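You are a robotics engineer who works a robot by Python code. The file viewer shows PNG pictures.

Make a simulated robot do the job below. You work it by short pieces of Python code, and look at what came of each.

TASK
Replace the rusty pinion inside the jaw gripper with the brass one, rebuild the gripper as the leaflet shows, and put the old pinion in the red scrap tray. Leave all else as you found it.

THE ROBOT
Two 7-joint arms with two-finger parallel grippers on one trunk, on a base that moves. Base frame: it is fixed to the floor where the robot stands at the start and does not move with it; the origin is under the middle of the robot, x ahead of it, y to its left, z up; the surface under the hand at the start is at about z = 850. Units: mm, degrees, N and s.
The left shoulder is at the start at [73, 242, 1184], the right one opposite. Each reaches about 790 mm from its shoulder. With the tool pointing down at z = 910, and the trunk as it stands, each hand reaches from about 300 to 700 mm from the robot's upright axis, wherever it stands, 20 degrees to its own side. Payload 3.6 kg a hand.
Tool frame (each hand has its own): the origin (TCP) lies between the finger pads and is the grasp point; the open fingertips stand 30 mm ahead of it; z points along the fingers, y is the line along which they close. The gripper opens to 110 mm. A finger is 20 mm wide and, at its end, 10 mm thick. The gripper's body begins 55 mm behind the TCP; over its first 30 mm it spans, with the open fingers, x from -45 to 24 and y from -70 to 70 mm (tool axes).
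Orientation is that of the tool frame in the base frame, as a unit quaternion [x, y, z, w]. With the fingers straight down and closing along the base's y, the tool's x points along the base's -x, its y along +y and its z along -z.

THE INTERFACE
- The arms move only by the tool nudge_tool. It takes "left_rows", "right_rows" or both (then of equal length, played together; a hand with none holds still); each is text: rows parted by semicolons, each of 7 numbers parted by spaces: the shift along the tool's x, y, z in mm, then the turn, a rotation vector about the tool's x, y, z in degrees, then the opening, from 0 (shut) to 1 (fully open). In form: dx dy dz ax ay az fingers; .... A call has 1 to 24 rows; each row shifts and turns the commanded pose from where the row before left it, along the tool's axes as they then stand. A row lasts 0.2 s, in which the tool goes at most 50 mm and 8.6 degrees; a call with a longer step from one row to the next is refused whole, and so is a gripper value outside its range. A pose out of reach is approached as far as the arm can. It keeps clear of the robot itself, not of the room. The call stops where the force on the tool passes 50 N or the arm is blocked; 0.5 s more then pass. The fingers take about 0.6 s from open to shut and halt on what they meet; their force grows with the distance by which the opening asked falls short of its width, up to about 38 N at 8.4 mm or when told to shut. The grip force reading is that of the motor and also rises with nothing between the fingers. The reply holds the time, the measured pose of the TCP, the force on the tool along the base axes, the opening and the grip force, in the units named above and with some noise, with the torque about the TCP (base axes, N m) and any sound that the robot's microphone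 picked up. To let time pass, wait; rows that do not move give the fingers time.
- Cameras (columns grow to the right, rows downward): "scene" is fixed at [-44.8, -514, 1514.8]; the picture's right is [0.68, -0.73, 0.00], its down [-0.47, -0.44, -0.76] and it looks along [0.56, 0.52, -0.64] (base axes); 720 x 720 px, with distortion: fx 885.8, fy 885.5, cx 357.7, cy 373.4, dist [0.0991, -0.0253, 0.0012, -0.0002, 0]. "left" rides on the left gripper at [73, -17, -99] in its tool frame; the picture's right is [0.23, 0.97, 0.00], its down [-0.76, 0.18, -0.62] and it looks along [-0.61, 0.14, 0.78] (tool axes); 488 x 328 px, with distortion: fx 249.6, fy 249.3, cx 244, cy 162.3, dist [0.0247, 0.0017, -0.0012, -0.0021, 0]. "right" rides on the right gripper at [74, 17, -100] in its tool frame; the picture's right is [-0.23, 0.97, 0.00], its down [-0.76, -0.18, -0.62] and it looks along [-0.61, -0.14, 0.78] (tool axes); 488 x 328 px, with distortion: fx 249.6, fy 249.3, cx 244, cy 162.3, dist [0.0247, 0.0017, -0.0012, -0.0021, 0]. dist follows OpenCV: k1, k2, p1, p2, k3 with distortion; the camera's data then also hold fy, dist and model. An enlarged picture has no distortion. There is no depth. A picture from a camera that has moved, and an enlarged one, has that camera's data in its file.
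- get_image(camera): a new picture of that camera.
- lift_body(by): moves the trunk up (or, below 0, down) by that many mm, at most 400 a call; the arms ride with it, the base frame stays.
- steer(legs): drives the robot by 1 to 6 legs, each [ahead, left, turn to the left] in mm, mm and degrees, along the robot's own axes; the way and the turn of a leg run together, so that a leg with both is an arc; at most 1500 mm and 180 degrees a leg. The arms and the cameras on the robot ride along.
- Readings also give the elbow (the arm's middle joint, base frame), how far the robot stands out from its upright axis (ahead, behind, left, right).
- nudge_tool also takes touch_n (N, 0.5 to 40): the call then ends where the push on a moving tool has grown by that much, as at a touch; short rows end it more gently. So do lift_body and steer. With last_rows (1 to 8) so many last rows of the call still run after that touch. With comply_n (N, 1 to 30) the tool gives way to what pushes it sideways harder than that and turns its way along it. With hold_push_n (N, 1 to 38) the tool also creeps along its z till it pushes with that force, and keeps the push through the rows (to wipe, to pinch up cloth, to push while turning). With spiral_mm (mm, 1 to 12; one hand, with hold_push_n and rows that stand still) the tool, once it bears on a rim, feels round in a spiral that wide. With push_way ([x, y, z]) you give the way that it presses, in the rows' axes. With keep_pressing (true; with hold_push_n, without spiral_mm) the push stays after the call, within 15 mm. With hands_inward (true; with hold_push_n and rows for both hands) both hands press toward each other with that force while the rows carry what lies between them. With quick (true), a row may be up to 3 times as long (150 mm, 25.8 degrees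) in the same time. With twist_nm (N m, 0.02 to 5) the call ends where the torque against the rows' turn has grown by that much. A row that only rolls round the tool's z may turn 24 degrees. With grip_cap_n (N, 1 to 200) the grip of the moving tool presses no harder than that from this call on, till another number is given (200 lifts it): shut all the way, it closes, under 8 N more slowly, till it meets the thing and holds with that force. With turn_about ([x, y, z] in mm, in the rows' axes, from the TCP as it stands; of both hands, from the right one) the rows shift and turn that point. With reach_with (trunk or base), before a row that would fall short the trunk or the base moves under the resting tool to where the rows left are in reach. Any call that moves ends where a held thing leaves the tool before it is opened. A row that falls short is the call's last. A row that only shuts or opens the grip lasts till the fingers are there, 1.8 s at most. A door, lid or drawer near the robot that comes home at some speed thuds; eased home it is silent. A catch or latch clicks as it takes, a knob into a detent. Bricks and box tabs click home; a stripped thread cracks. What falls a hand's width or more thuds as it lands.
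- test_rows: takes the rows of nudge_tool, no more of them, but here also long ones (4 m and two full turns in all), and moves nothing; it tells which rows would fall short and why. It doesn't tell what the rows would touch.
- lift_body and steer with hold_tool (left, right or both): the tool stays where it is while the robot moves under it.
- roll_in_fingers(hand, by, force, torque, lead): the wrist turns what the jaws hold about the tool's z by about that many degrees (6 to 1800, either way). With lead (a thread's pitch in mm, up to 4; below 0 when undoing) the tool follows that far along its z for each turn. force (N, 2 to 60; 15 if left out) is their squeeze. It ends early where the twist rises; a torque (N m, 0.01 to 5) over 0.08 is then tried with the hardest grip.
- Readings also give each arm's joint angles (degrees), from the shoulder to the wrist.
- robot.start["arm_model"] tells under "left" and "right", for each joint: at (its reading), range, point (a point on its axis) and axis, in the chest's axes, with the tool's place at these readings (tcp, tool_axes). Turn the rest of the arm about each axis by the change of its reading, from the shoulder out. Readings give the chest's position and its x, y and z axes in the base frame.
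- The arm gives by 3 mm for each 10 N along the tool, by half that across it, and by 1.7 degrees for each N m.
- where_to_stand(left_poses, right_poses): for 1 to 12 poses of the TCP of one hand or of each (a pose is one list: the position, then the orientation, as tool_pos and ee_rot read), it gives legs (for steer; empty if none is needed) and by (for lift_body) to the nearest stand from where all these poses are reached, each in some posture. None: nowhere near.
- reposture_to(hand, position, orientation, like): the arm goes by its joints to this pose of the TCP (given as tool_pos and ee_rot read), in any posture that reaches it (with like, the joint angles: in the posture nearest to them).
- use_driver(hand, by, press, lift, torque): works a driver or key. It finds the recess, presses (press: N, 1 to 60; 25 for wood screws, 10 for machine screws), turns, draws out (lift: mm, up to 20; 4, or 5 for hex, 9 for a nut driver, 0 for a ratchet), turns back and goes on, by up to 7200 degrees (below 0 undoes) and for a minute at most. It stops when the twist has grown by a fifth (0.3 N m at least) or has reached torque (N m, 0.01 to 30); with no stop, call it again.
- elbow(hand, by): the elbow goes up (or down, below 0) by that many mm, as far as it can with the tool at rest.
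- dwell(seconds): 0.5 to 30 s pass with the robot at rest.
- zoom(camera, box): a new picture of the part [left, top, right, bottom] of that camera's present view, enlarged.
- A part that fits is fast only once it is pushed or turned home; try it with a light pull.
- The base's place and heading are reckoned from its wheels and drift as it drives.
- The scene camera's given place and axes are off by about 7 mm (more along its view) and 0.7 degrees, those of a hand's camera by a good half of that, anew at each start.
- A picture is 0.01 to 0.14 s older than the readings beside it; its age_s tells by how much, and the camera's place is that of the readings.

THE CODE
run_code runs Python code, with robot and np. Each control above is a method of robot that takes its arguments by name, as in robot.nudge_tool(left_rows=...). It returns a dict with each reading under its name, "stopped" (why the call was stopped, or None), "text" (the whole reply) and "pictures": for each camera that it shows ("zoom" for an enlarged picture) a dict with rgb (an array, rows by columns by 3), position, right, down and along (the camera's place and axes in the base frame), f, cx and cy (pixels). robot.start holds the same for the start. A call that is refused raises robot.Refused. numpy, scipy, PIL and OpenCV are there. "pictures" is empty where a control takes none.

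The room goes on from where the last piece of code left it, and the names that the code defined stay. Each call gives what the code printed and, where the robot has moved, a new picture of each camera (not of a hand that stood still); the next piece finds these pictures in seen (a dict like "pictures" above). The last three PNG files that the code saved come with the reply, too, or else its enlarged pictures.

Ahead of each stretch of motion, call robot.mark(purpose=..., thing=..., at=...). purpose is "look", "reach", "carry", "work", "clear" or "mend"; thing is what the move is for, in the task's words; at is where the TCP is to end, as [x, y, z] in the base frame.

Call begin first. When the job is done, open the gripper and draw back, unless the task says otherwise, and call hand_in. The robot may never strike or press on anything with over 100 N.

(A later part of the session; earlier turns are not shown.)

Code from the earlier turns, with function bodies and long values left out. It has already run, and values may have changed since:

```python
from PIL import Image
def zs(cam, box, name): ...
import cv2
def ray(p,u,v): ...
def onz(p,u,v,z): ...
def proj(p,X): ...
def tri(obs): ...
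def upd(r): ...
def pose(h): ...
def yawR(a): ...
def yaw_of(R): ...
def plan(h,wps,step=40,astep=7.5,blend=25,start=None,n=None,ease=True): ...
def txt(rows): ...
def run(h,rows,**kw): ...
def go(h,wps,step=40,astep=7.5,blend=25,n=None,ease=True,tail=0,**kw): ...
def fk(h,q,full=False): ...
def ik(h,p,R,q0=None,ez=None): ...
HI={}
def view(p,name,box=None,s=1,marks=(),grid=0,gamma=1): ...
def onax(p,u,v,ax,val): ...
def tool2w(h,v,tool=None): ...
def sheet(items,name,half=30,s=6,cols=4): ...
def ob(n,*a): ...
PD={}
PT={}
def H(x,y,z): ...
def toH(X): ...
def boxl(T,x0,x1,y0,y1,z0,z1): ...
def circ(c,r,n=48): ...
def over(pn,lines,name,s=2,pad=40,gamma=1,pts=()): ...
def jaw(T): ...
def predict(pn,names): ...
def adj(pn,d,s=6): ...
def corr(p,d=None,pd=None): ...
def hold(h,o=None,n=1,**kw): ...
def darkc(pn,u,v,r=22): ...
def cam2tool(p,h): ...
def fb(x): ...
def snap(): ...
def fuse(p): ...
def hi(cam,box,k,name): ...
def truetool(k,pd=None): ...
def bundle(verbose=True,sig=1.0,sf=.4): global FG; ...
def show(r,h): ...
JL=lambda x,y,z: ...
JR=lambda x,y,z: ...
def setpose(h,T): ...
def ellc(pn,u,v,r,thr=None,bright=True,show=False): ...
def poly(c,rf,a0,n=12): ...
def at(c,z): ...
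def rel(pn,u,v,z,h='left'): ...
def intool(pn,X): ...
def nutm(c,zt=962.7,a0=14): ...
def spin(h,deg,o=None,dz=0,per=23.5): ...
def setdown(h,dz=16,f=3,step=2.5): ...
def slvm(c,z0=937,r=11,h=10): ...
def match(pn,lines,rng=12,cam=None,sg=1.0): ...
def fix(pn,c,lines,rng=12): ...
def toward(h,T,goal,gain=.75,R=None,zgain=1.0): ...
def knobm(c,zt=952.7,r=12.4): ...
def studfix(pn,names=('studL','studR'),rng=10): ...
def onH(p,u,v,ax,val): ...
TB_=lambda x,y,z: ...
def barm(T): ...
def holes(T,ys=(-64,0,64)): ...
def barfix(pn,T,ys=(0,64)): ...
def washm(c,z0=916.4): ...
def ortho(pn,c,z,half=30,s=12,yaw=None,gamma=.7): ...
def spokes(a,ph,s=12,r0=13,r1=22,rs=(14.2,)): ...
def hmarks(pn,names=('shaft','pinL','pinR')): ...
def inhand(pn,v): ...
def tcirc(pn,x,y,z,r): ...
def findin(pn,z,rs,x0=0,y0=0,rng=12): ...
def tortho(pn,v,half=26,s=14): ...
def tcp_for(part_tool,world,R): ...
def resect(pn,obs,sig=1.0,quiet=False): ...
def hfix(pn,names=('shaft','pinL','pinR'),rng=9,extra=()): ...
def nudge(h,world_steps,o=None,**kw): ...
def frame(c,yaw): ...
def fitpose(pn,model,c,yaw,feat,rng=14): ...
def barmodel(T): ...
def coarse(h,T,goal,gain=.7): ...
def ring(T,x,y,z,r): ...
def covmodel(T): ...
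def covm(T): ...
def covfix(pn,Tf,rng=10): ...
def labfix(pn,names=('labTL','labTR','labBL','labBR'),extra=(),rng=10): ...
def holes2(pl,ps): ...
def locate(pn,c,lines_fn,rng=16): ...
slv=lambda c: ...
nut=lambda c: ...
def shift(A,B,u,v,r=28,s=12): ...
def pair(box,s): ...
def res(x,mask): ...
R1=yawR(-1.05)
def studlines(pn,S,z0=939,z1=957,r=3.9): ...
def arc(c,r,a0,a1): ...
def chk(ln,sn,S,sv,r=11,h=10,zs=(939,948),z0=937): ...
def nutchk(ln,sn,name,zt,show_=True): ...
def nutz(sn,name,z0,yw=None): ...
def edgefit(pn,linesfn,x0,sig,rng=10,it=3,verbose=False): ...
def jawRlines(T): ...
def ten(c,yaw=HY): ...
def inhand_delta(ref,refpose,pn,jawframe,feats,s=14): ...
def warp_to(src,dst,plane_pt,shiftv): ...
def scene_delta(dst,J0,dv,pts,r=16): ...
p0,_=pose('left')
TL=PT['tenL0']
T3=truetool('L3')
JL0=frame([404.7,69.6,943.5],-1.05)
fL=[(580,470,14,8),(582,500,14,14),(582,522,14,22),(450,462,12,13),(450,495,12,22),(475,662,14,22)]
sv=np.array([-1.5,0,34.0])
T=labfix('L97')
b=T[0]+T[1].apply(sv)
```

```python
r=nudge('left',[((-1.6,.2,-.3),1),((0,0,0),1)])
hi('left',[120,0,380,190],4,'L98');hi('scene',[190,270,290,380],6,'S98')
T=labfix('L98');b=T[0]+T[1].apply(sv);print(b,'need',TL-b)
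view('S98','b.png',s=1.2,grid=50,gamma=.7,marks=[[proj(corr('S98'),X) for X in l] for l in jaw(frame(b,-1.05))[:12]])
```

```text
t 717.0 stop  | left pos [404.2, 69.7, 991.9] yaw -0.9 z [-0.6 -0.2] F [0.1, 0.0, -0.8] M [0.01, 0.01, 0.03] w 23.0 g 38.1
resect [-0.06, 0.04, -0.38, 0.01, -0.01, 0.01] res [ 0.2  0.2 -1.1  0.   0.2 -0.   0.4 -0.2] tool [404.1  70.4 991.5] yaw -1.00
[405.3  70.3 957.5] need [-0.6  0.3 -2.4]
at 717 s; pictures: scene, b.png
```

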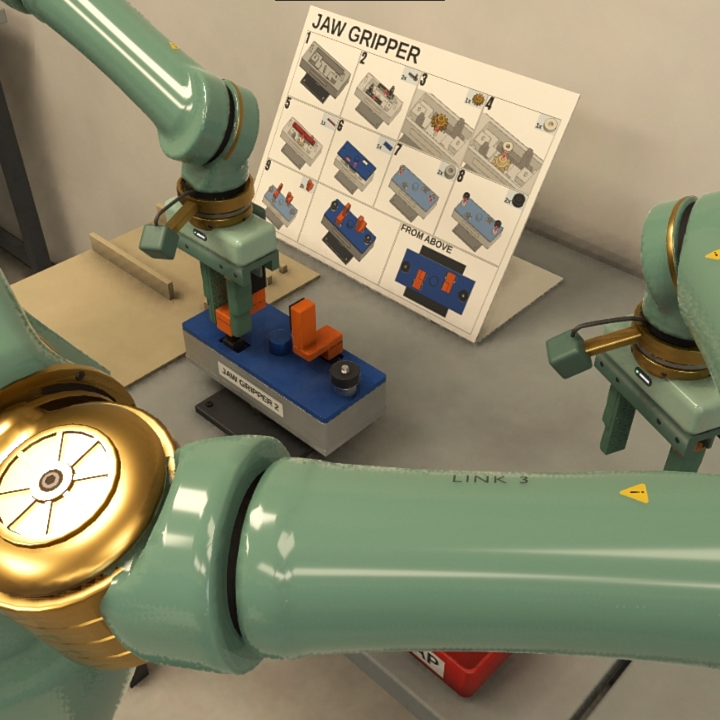

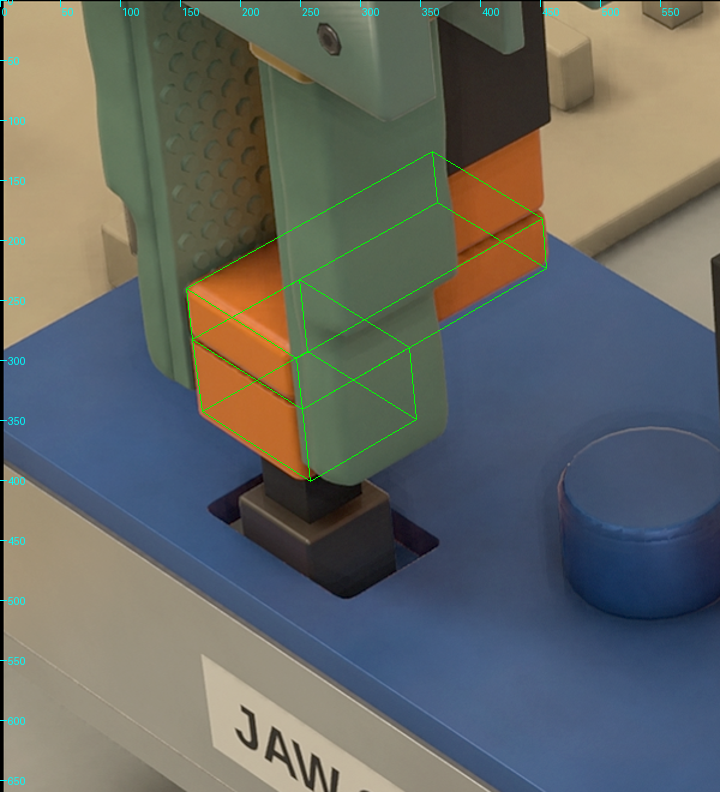

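```python
r=nudge('left',[((-.3,.1,-1.5),1),((0,0,-11.5),5)],touch_n=9)
hi('left',[120,0,380,190],4,'L99');hi('scene',[190,270,290,380],6,'S99')
T=labfix('L99',names=('labTL','labBL'));b=T[0]+T[1].apply(sv);print(b,'need',at(TL,943.5)-b)
view('S99','b.png',s=1.2,grid=50,gamma=.7,marks=[[proj(corr('S99'),X) for X in l] for l in jaw(frame(b,-1.05))[:12]])
```

```text
t 718.6 stop  | left pos [404.1, 71.8, 977.5] yaw -0.9 z [-0.6 -0.4] F [0.5, -0.5, 0.9] M [0.01, 0.03, -0.01] w 23.0 g 37.7
resect [-0.01, 0.1, 0.02, -0.01, -0.0, 0.0] res [-0.   0.3 -0.  -0.2] tool [403.9  71.5 977.2] yaw -0.98
[405.2  71.4 943.2] need [-0.5 -0.7  0.3]
at 719 s; pictures: scene, left, b.png
```

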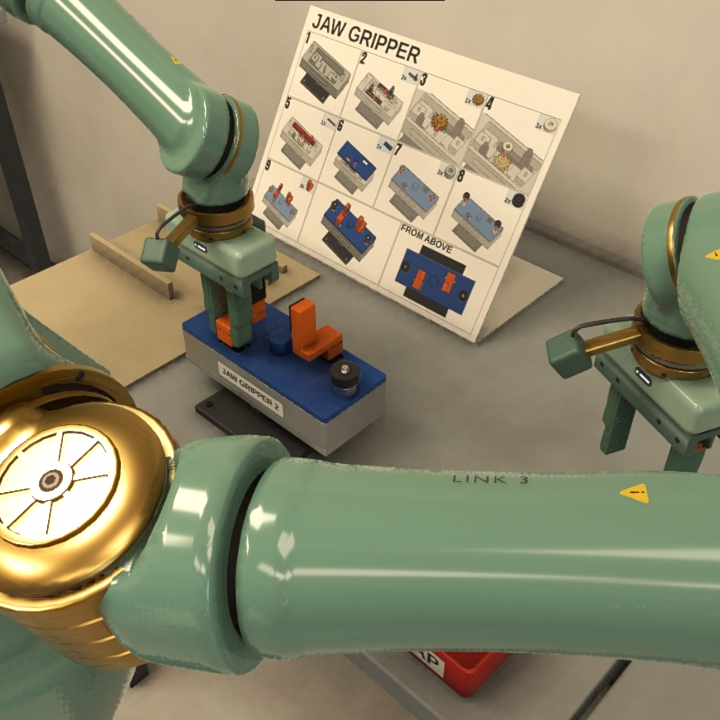

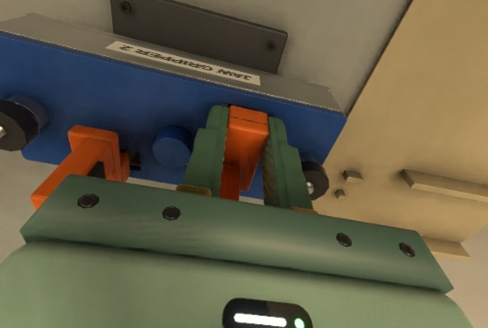

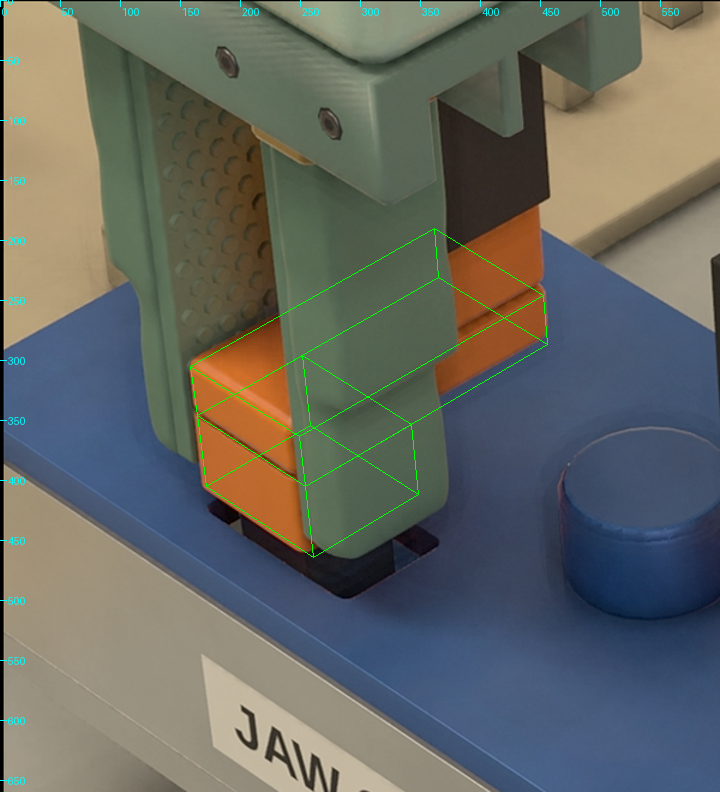

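```python
robot.mark(purpose='work',thing='left jaw',at=[403.5,70.8,977.0])
r=nudge('left',[((-.3,-.5,-.5),1),((0,0,-9),6)],touch_n=22)
hi('scene',[190,270,290,380],6,'S100')
JL1=frame([404.7,70.6,943.5],-1.05)
PL=[(-10,12,21),(-10,12,1),(36.5,-12,14),(36.5,-12,22)]
scene_delta('S100',JL1,np.zeros(3),PL)
view('S100','b.png',s=1.2,grid=50,gamma=.7,marks=[[proj(corr('S100'),X) for X in l] for l in jaw(JL1)[:12]])
over('S1',jaw(JL1),'a.png',s=2,gamma=.7)
```

```text
t 721.0 stop stopped in row 7 (left hand): the force on the tool changed by as much as w | left pos [404.0, 71.5, 976.9] yaw -0.9 z [-0.4 -0.2] F [-2.2, 0.3, 2.4] M [0.03, 0.01, -0.01] w 23.0 g 37.3
    heard: snap
[[-1.44, -6.66, 0.94], [-2.18, -6.53, 0.97], [-1.83, -4.96, 0.97], [-1.56, -4.97, 0.98]]
at 721 s; pictures: scene, b.png, a.png
```

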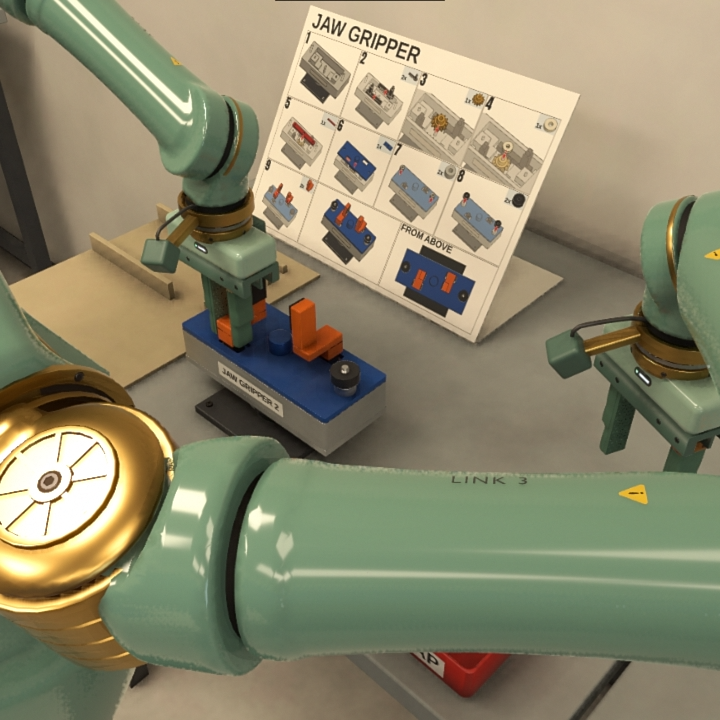

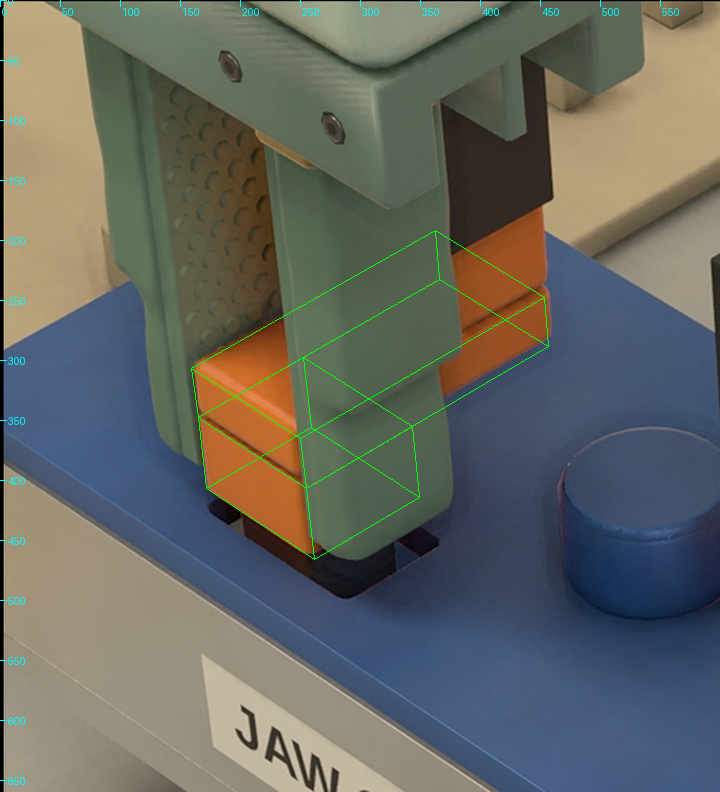

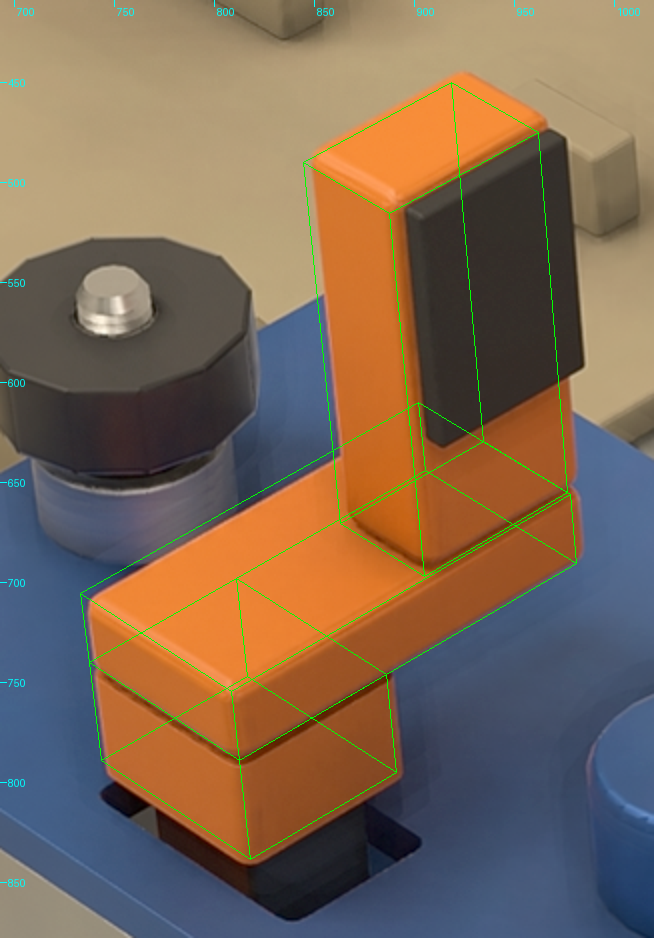

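```python
r=nudge('left',[((-.3,0,2.1),2),((0,0,0),3)])
print(r.get('left_mean force'))
hi('scene',[190,270,290,380],6,'S101');scene_delta('S101',JL1,np.zeros(3),PL);
view('S101','b.png',s=1.2,grid=50,gamma=.7,marks=[[proj(corr('S101'),X) for X in l] for l in jaw(JL1)[:12]]);
```

```text
t 722.0 stop  | left pos [403.7, 71.1, 977.4] yaw -1.0 z [-0.6  0.4] F [-0.1, 0.9, -5.9] M [0.12, -0.02, -0.01] w 23.0 g 38.4
[-0.02, 0.72, -4.26]
[[-1.98, -7.27, 0.94], [-3.08, -7.51, 0.97], [-2.0, -5.81, 0.97], [-1.69, -5.59, 0.98]]
at 722 s; pictures: scene, b.png
```

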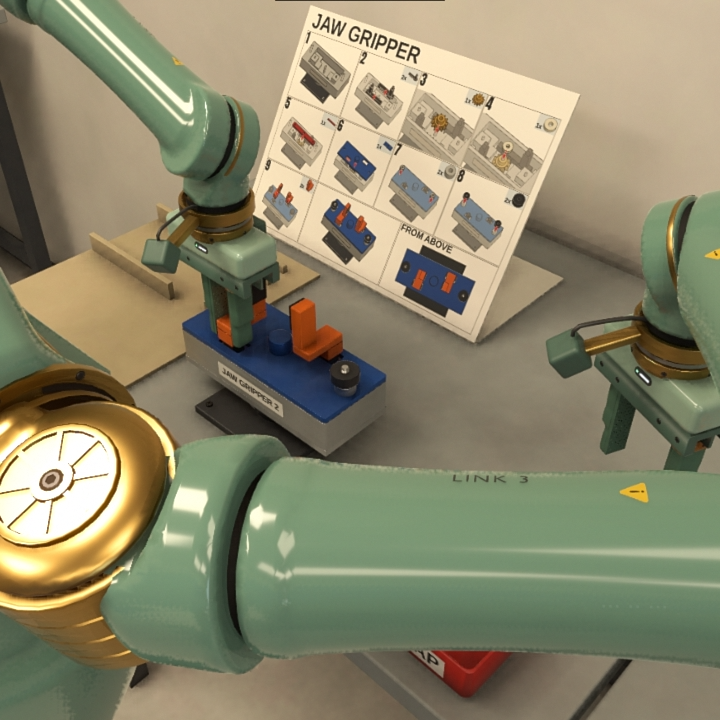

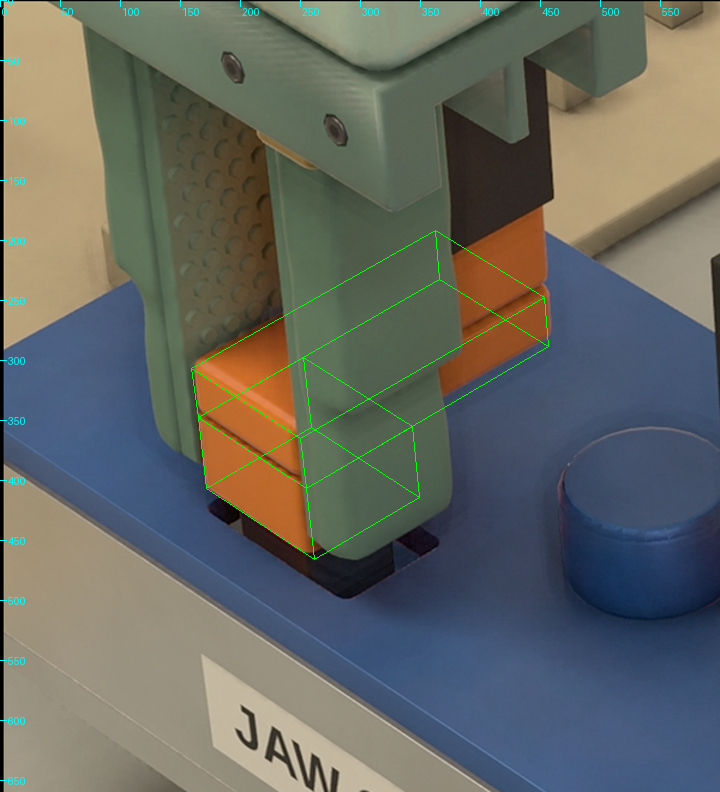

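```python
robot.mark(purpose='clear',thing='left jaw',at=[380.0,250.0,1070.0])
run('left',[[0,0,1.0,0,0,0,30/110],[0,0,0,0,0,0,38/110]])
go('left',[(np.array([402,71,1005]),R1,38),(np.array([390,76,1062]),R1,42),(np.array([380,250,1070]),R1,60)],blend=30,tail=1)
hi('scene',[170,255,400,460],5,'S102');view('S102','a.png',s=1.3,gamma=.8)
def crop_like(src,dst,box):
    Cs,Cd=HI[src],HI[dst];k=Cd['f']/Cs['f'];M=np.array([[k,0,Cd['cx']-k*Cs['cx']],[0,k,Cd['cy']-k*Cs['cy']]]);h,w=Cd['rgb'].shape[:2]
    return cv2.warpAffine(Cs['rgb'],M,(w,h),flags=cv2.INTER_CUBIC)
W=crop_like('S1','S102',None);Image.fromarray((255*(W/255.)**.8).astype(np.uint8)).resize((int(W.shape[1]*1.3),int(W.shape[0]*1.3))).save('b.png')
hi('scene',[385,225,490,335],6,'S103');view('S103','c.png',s=1.3)
```

```text
t 722.6 stop  | left pos [405.6, 70.8, 976.3] yaw -1.0 z [-0.6  0.4] F [0.4, 0.5, 0.2] M [-0.01, -0.04, 0.01] w 37.9 g 0.0
t 725.1 stop  | left pos [378.6, 251.7, 1069.7] yaw -1.3 z [ 0.6 -0.4] F [0.0, 1.2, 0.2] M [0.04, 0.02, 0.03] w 60.1 g 0.0
at 725 s; pictures: scene, left, a.png, b.png, c.png
```

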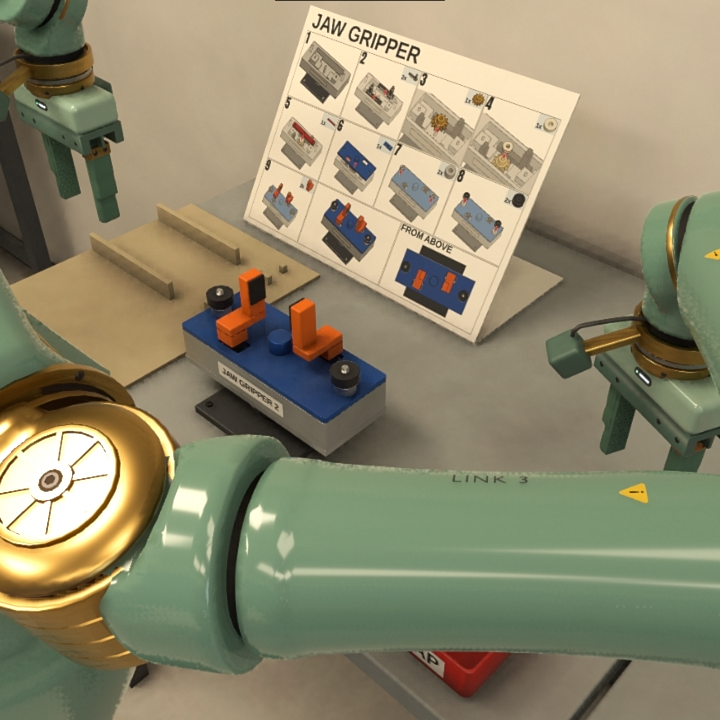

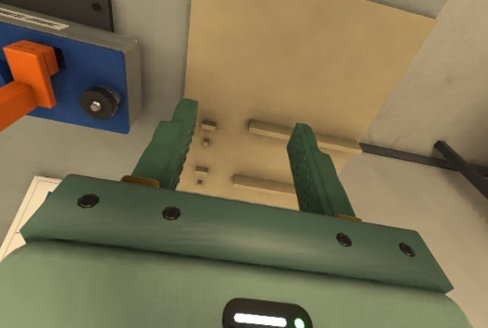

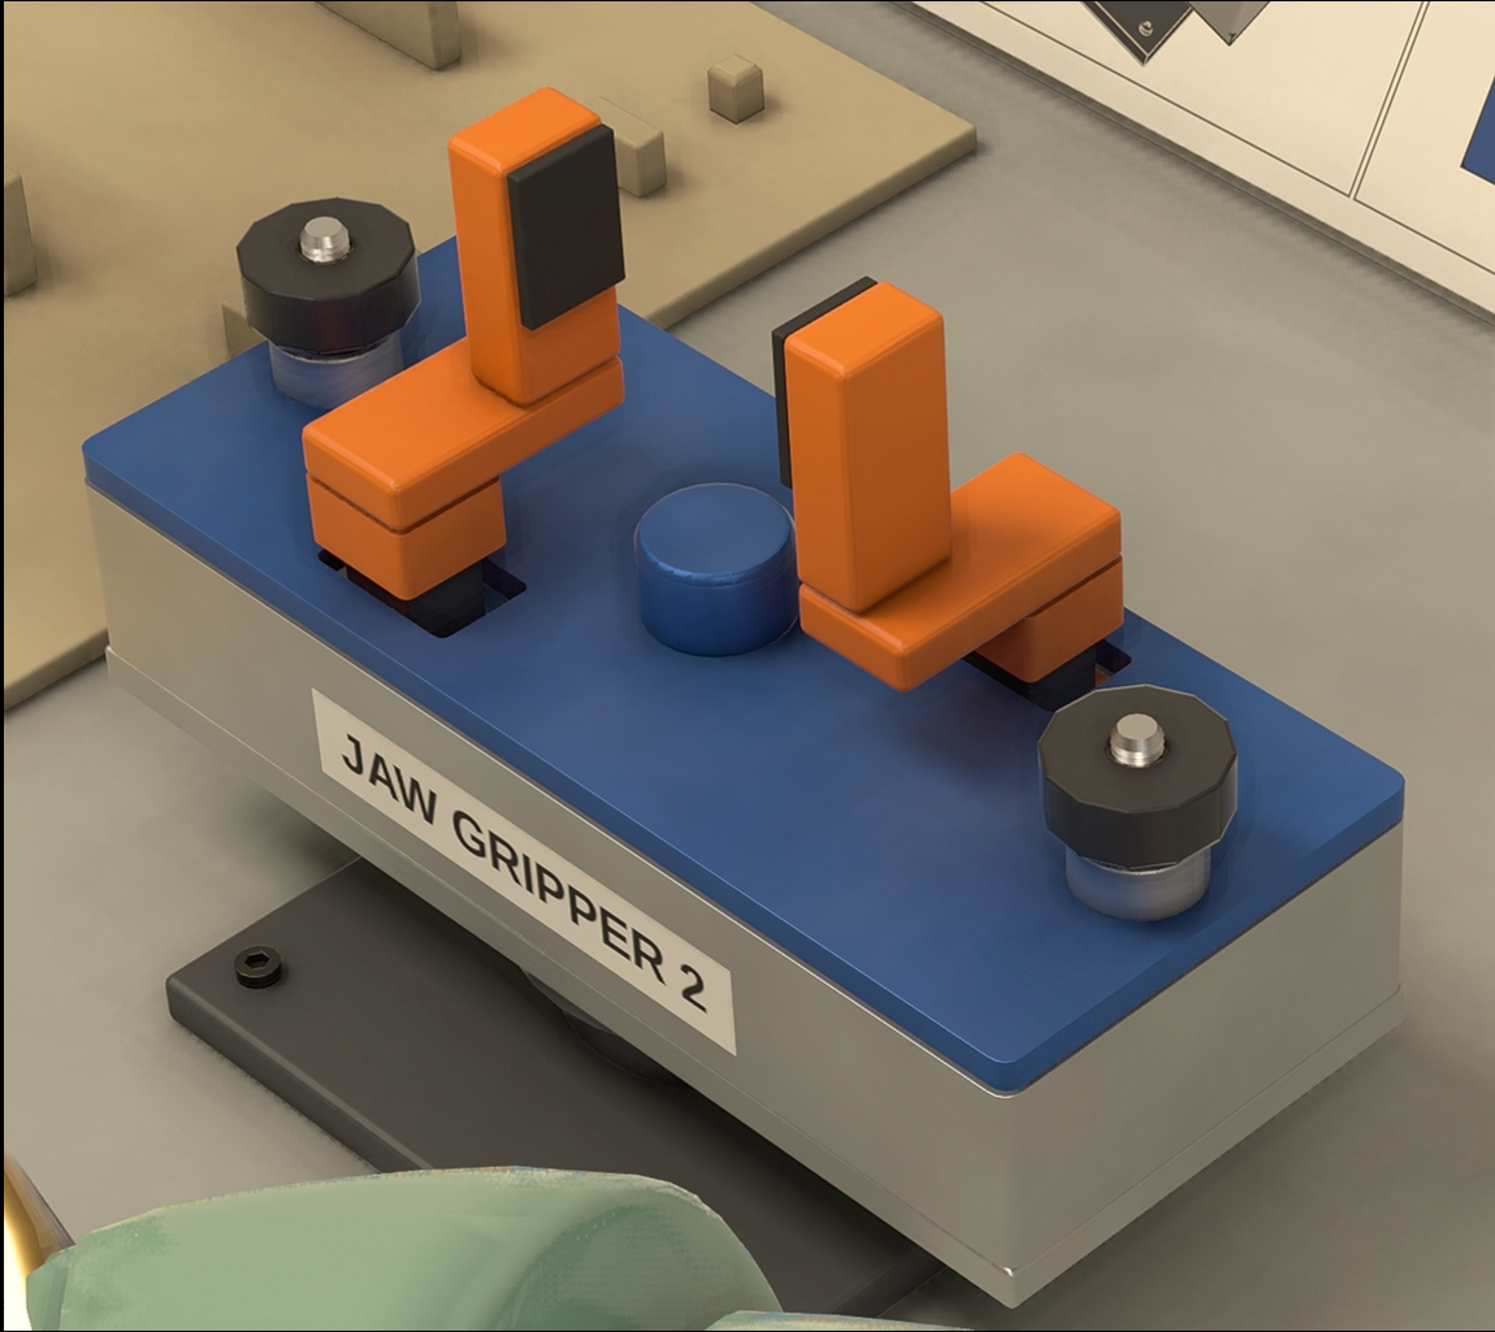

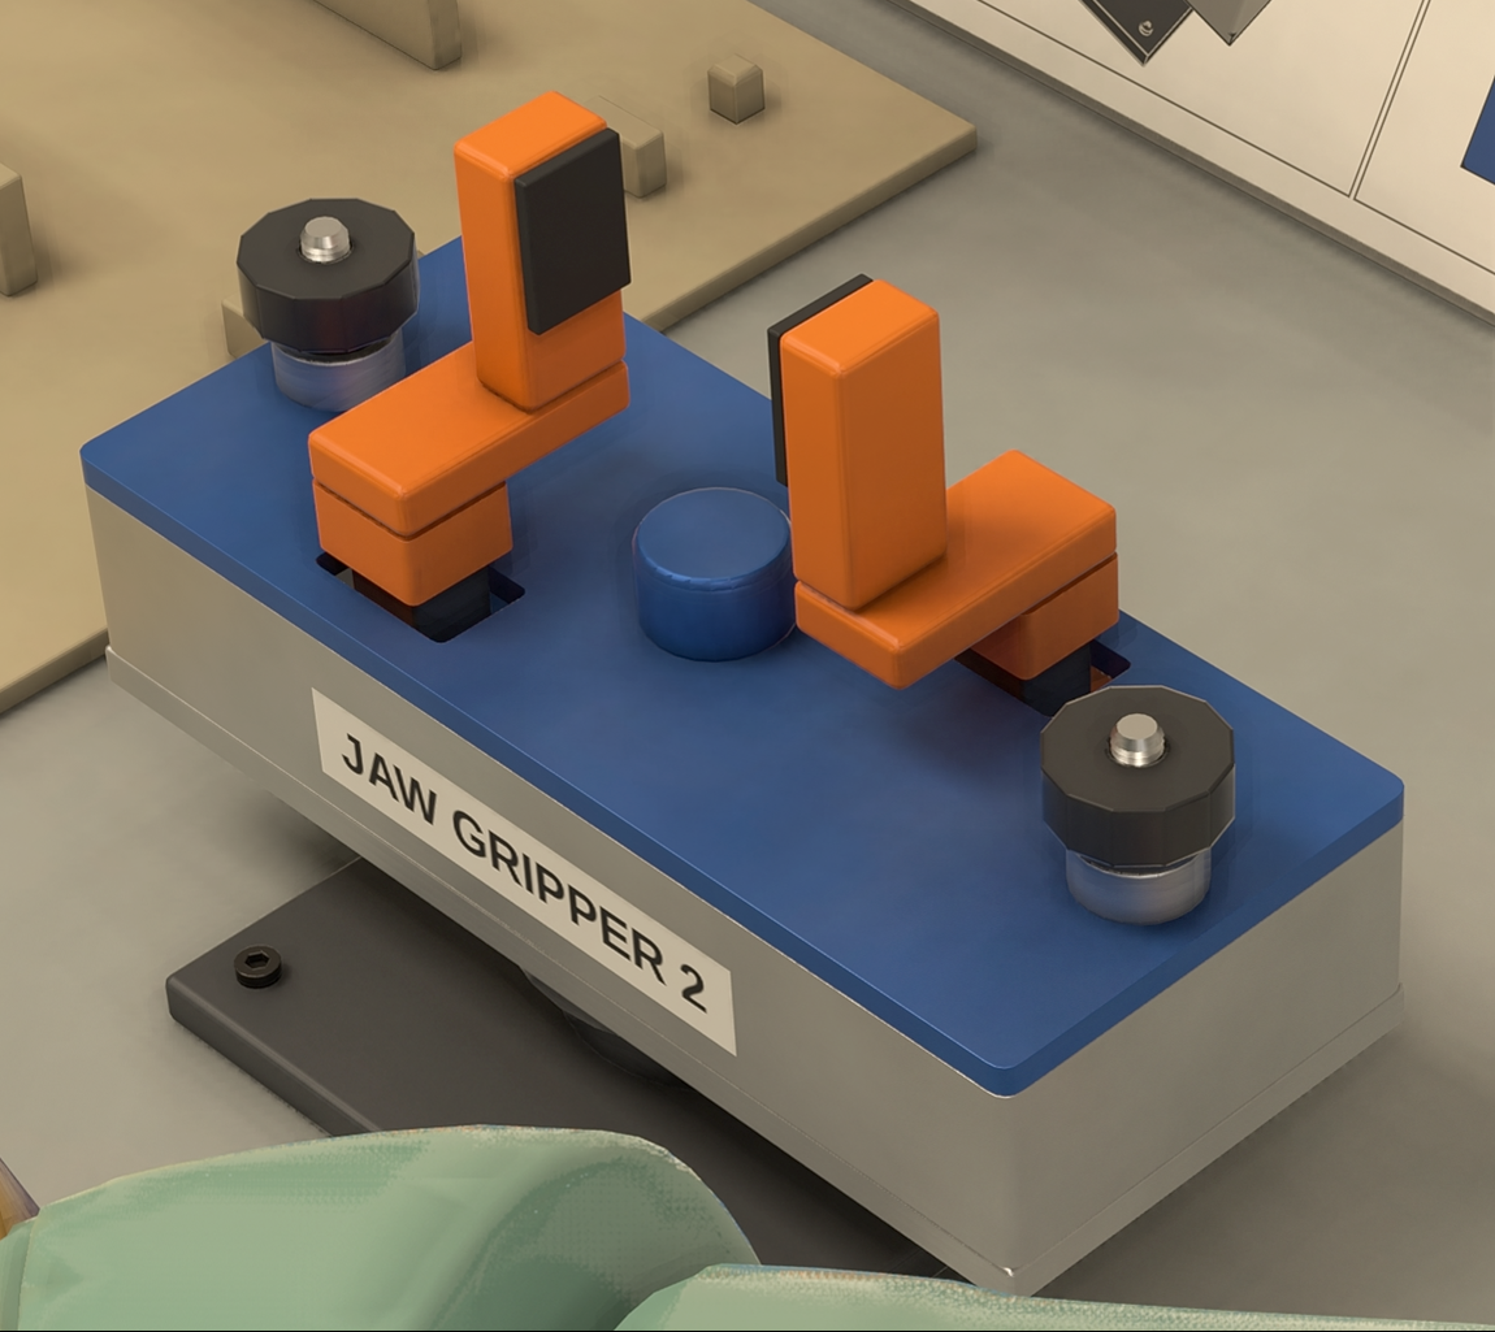

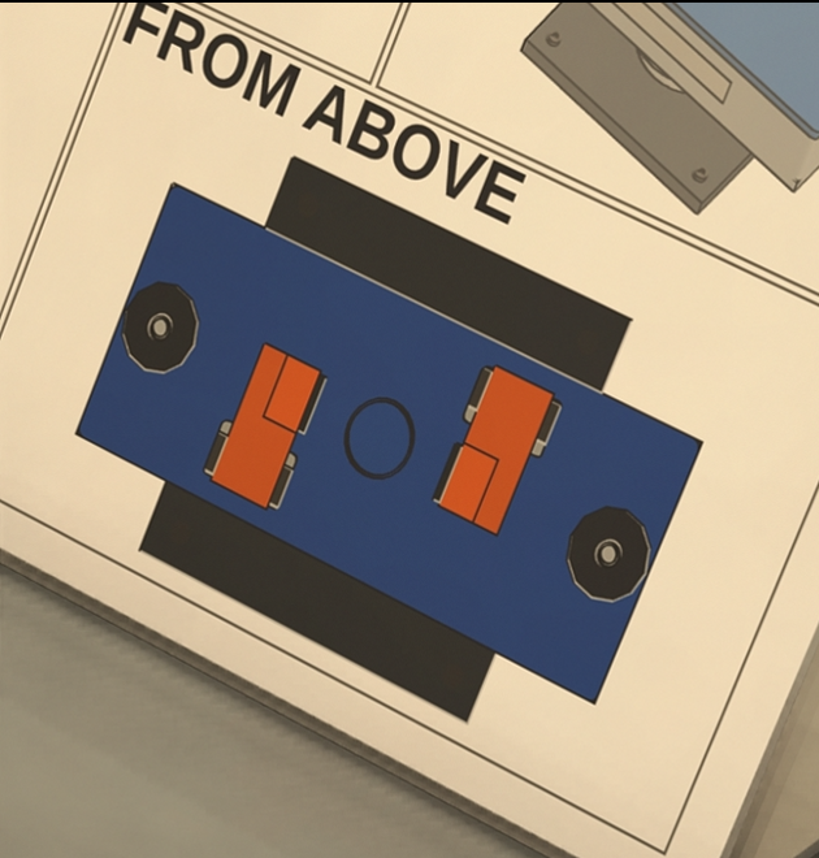

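```python
hi('scene',[330,560,560,720],4,'S104');view('S104','a.png',s=1)
print(proj(robot.get_image(camera='scene')['pictures']['scene'],np.array([348,-265,865])))
Image.fromarray(robot.get_image(camera='right')['pictures']['right']['rgb']).resize((976,656)).save('b.png')
for k in ('R2','R3','R4','R5','S42','S43','S44','S46'): print(k,HI[k]['rgb'].shape)
view('S43','c.png',s=1)
```

```text
[458.3 609. ]
R2 (540, 780, 3)
R3 (800, 1720, 3)
R4 (600, 1160, 3)
R5 (600, 1160, 3)
S42 (720, 720, 3)
S43 (630, 660, 3)
S44 (840, 1020, 3)
S46 (840, 1020, 3)
at 725 s; pictures: a.png, b.png, c.png
```

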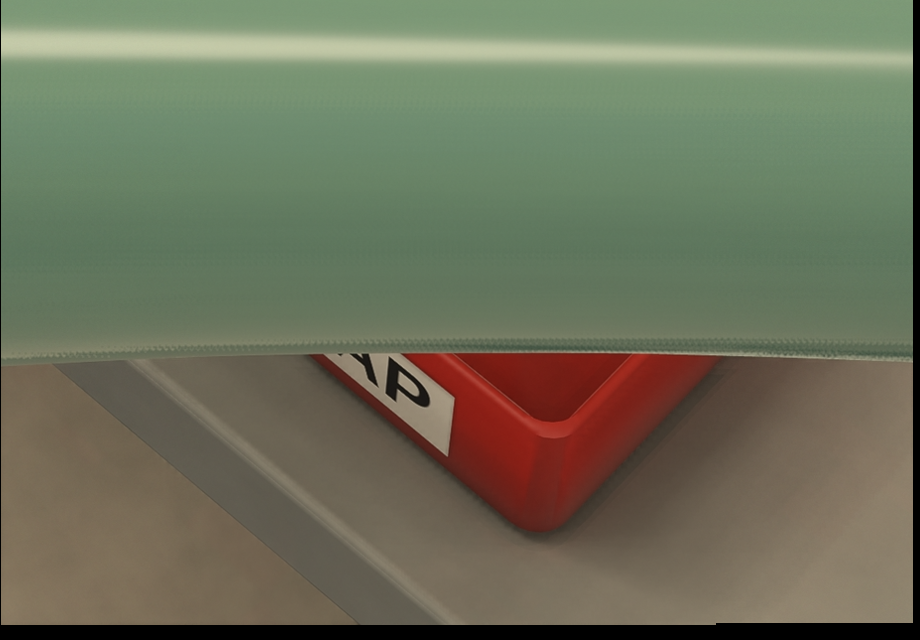

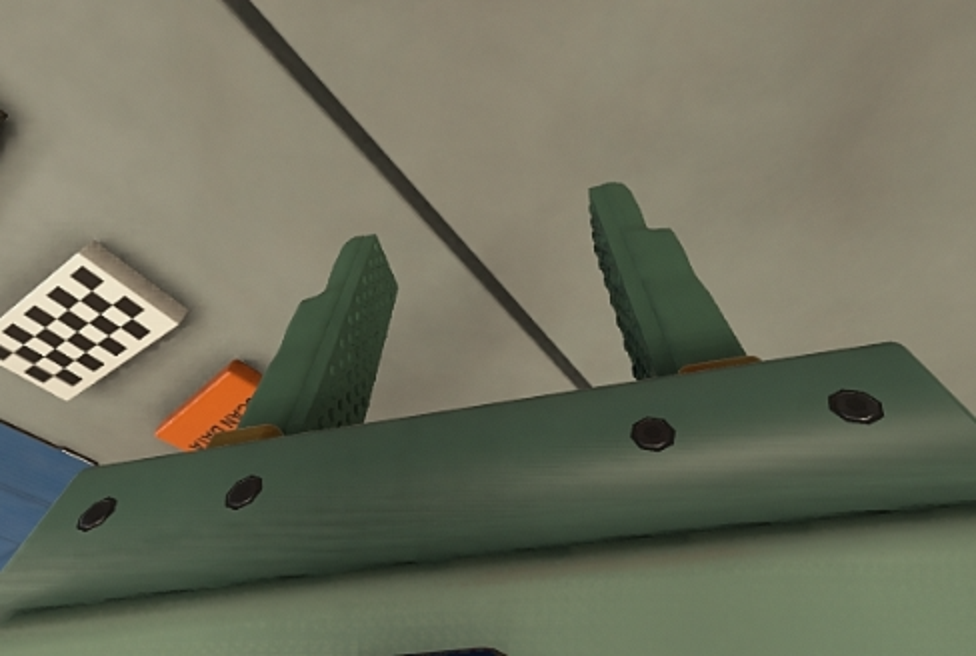

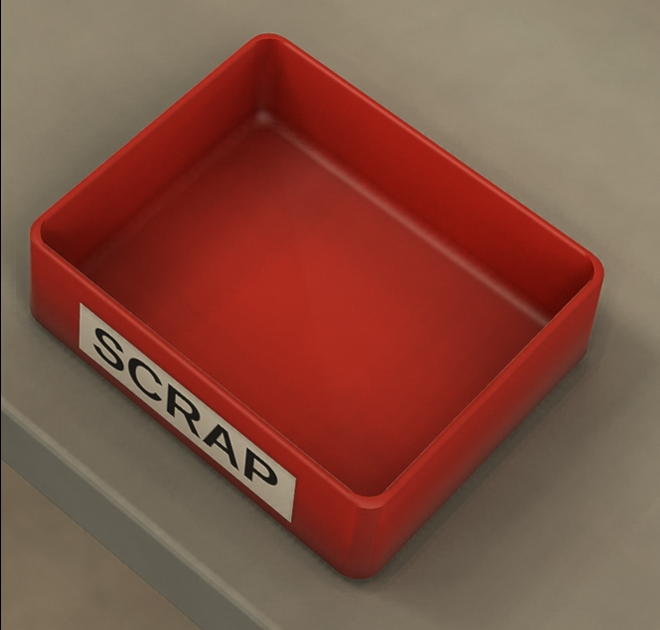

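```python
X=np.array([348,-265,862.])
for k,p in HI.items():
    try:
        C=corr(k);u,v=proj(C,X);h,w=p['rgb'].shape[:2]
        if 0<u<w and 0<v<h and (X-C['position'])@C['along']>0: print(k,round(u),round(v),(h,w))
    except Exception as e: pass
ims=[np.array(Image.fromarray(HI[k]['rgb']).resize((580,400))) for k in('R3','R4','R5','R6','S44','S46')]
Image.fromarray(np.vstack([np.hstack(ims[:3]),np.hstack(ims[3:])])).save('a.png')
```

```text
S43 308 299 (630, 660)
S104 470 159 (640, 920)
at 725 s; pictures: a.png
```

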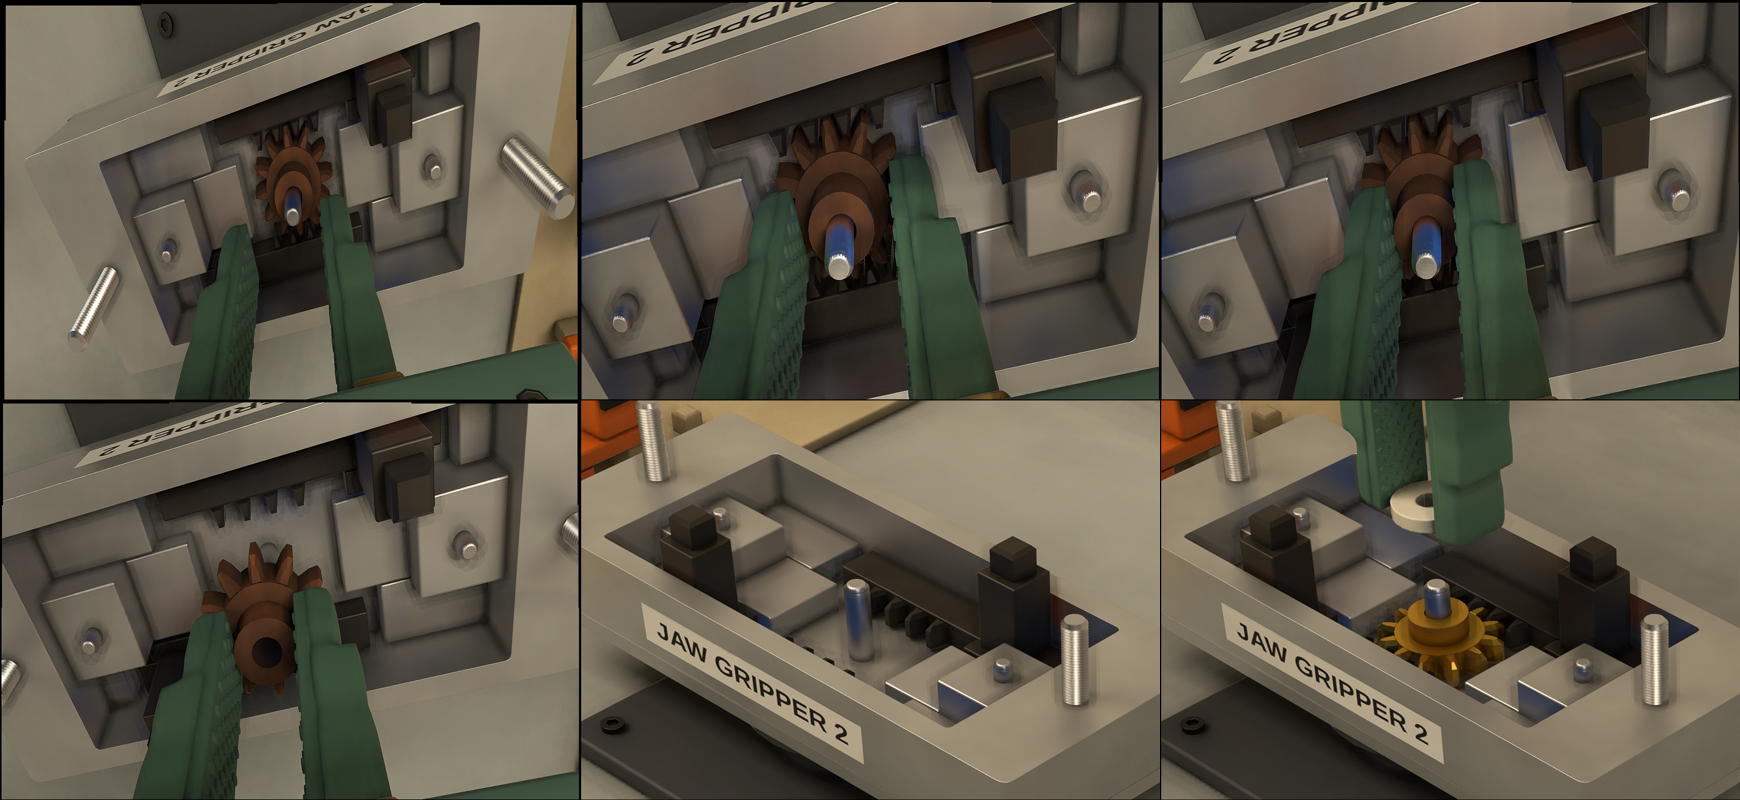

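Request:
hand_in()

```text
Handed in.
```

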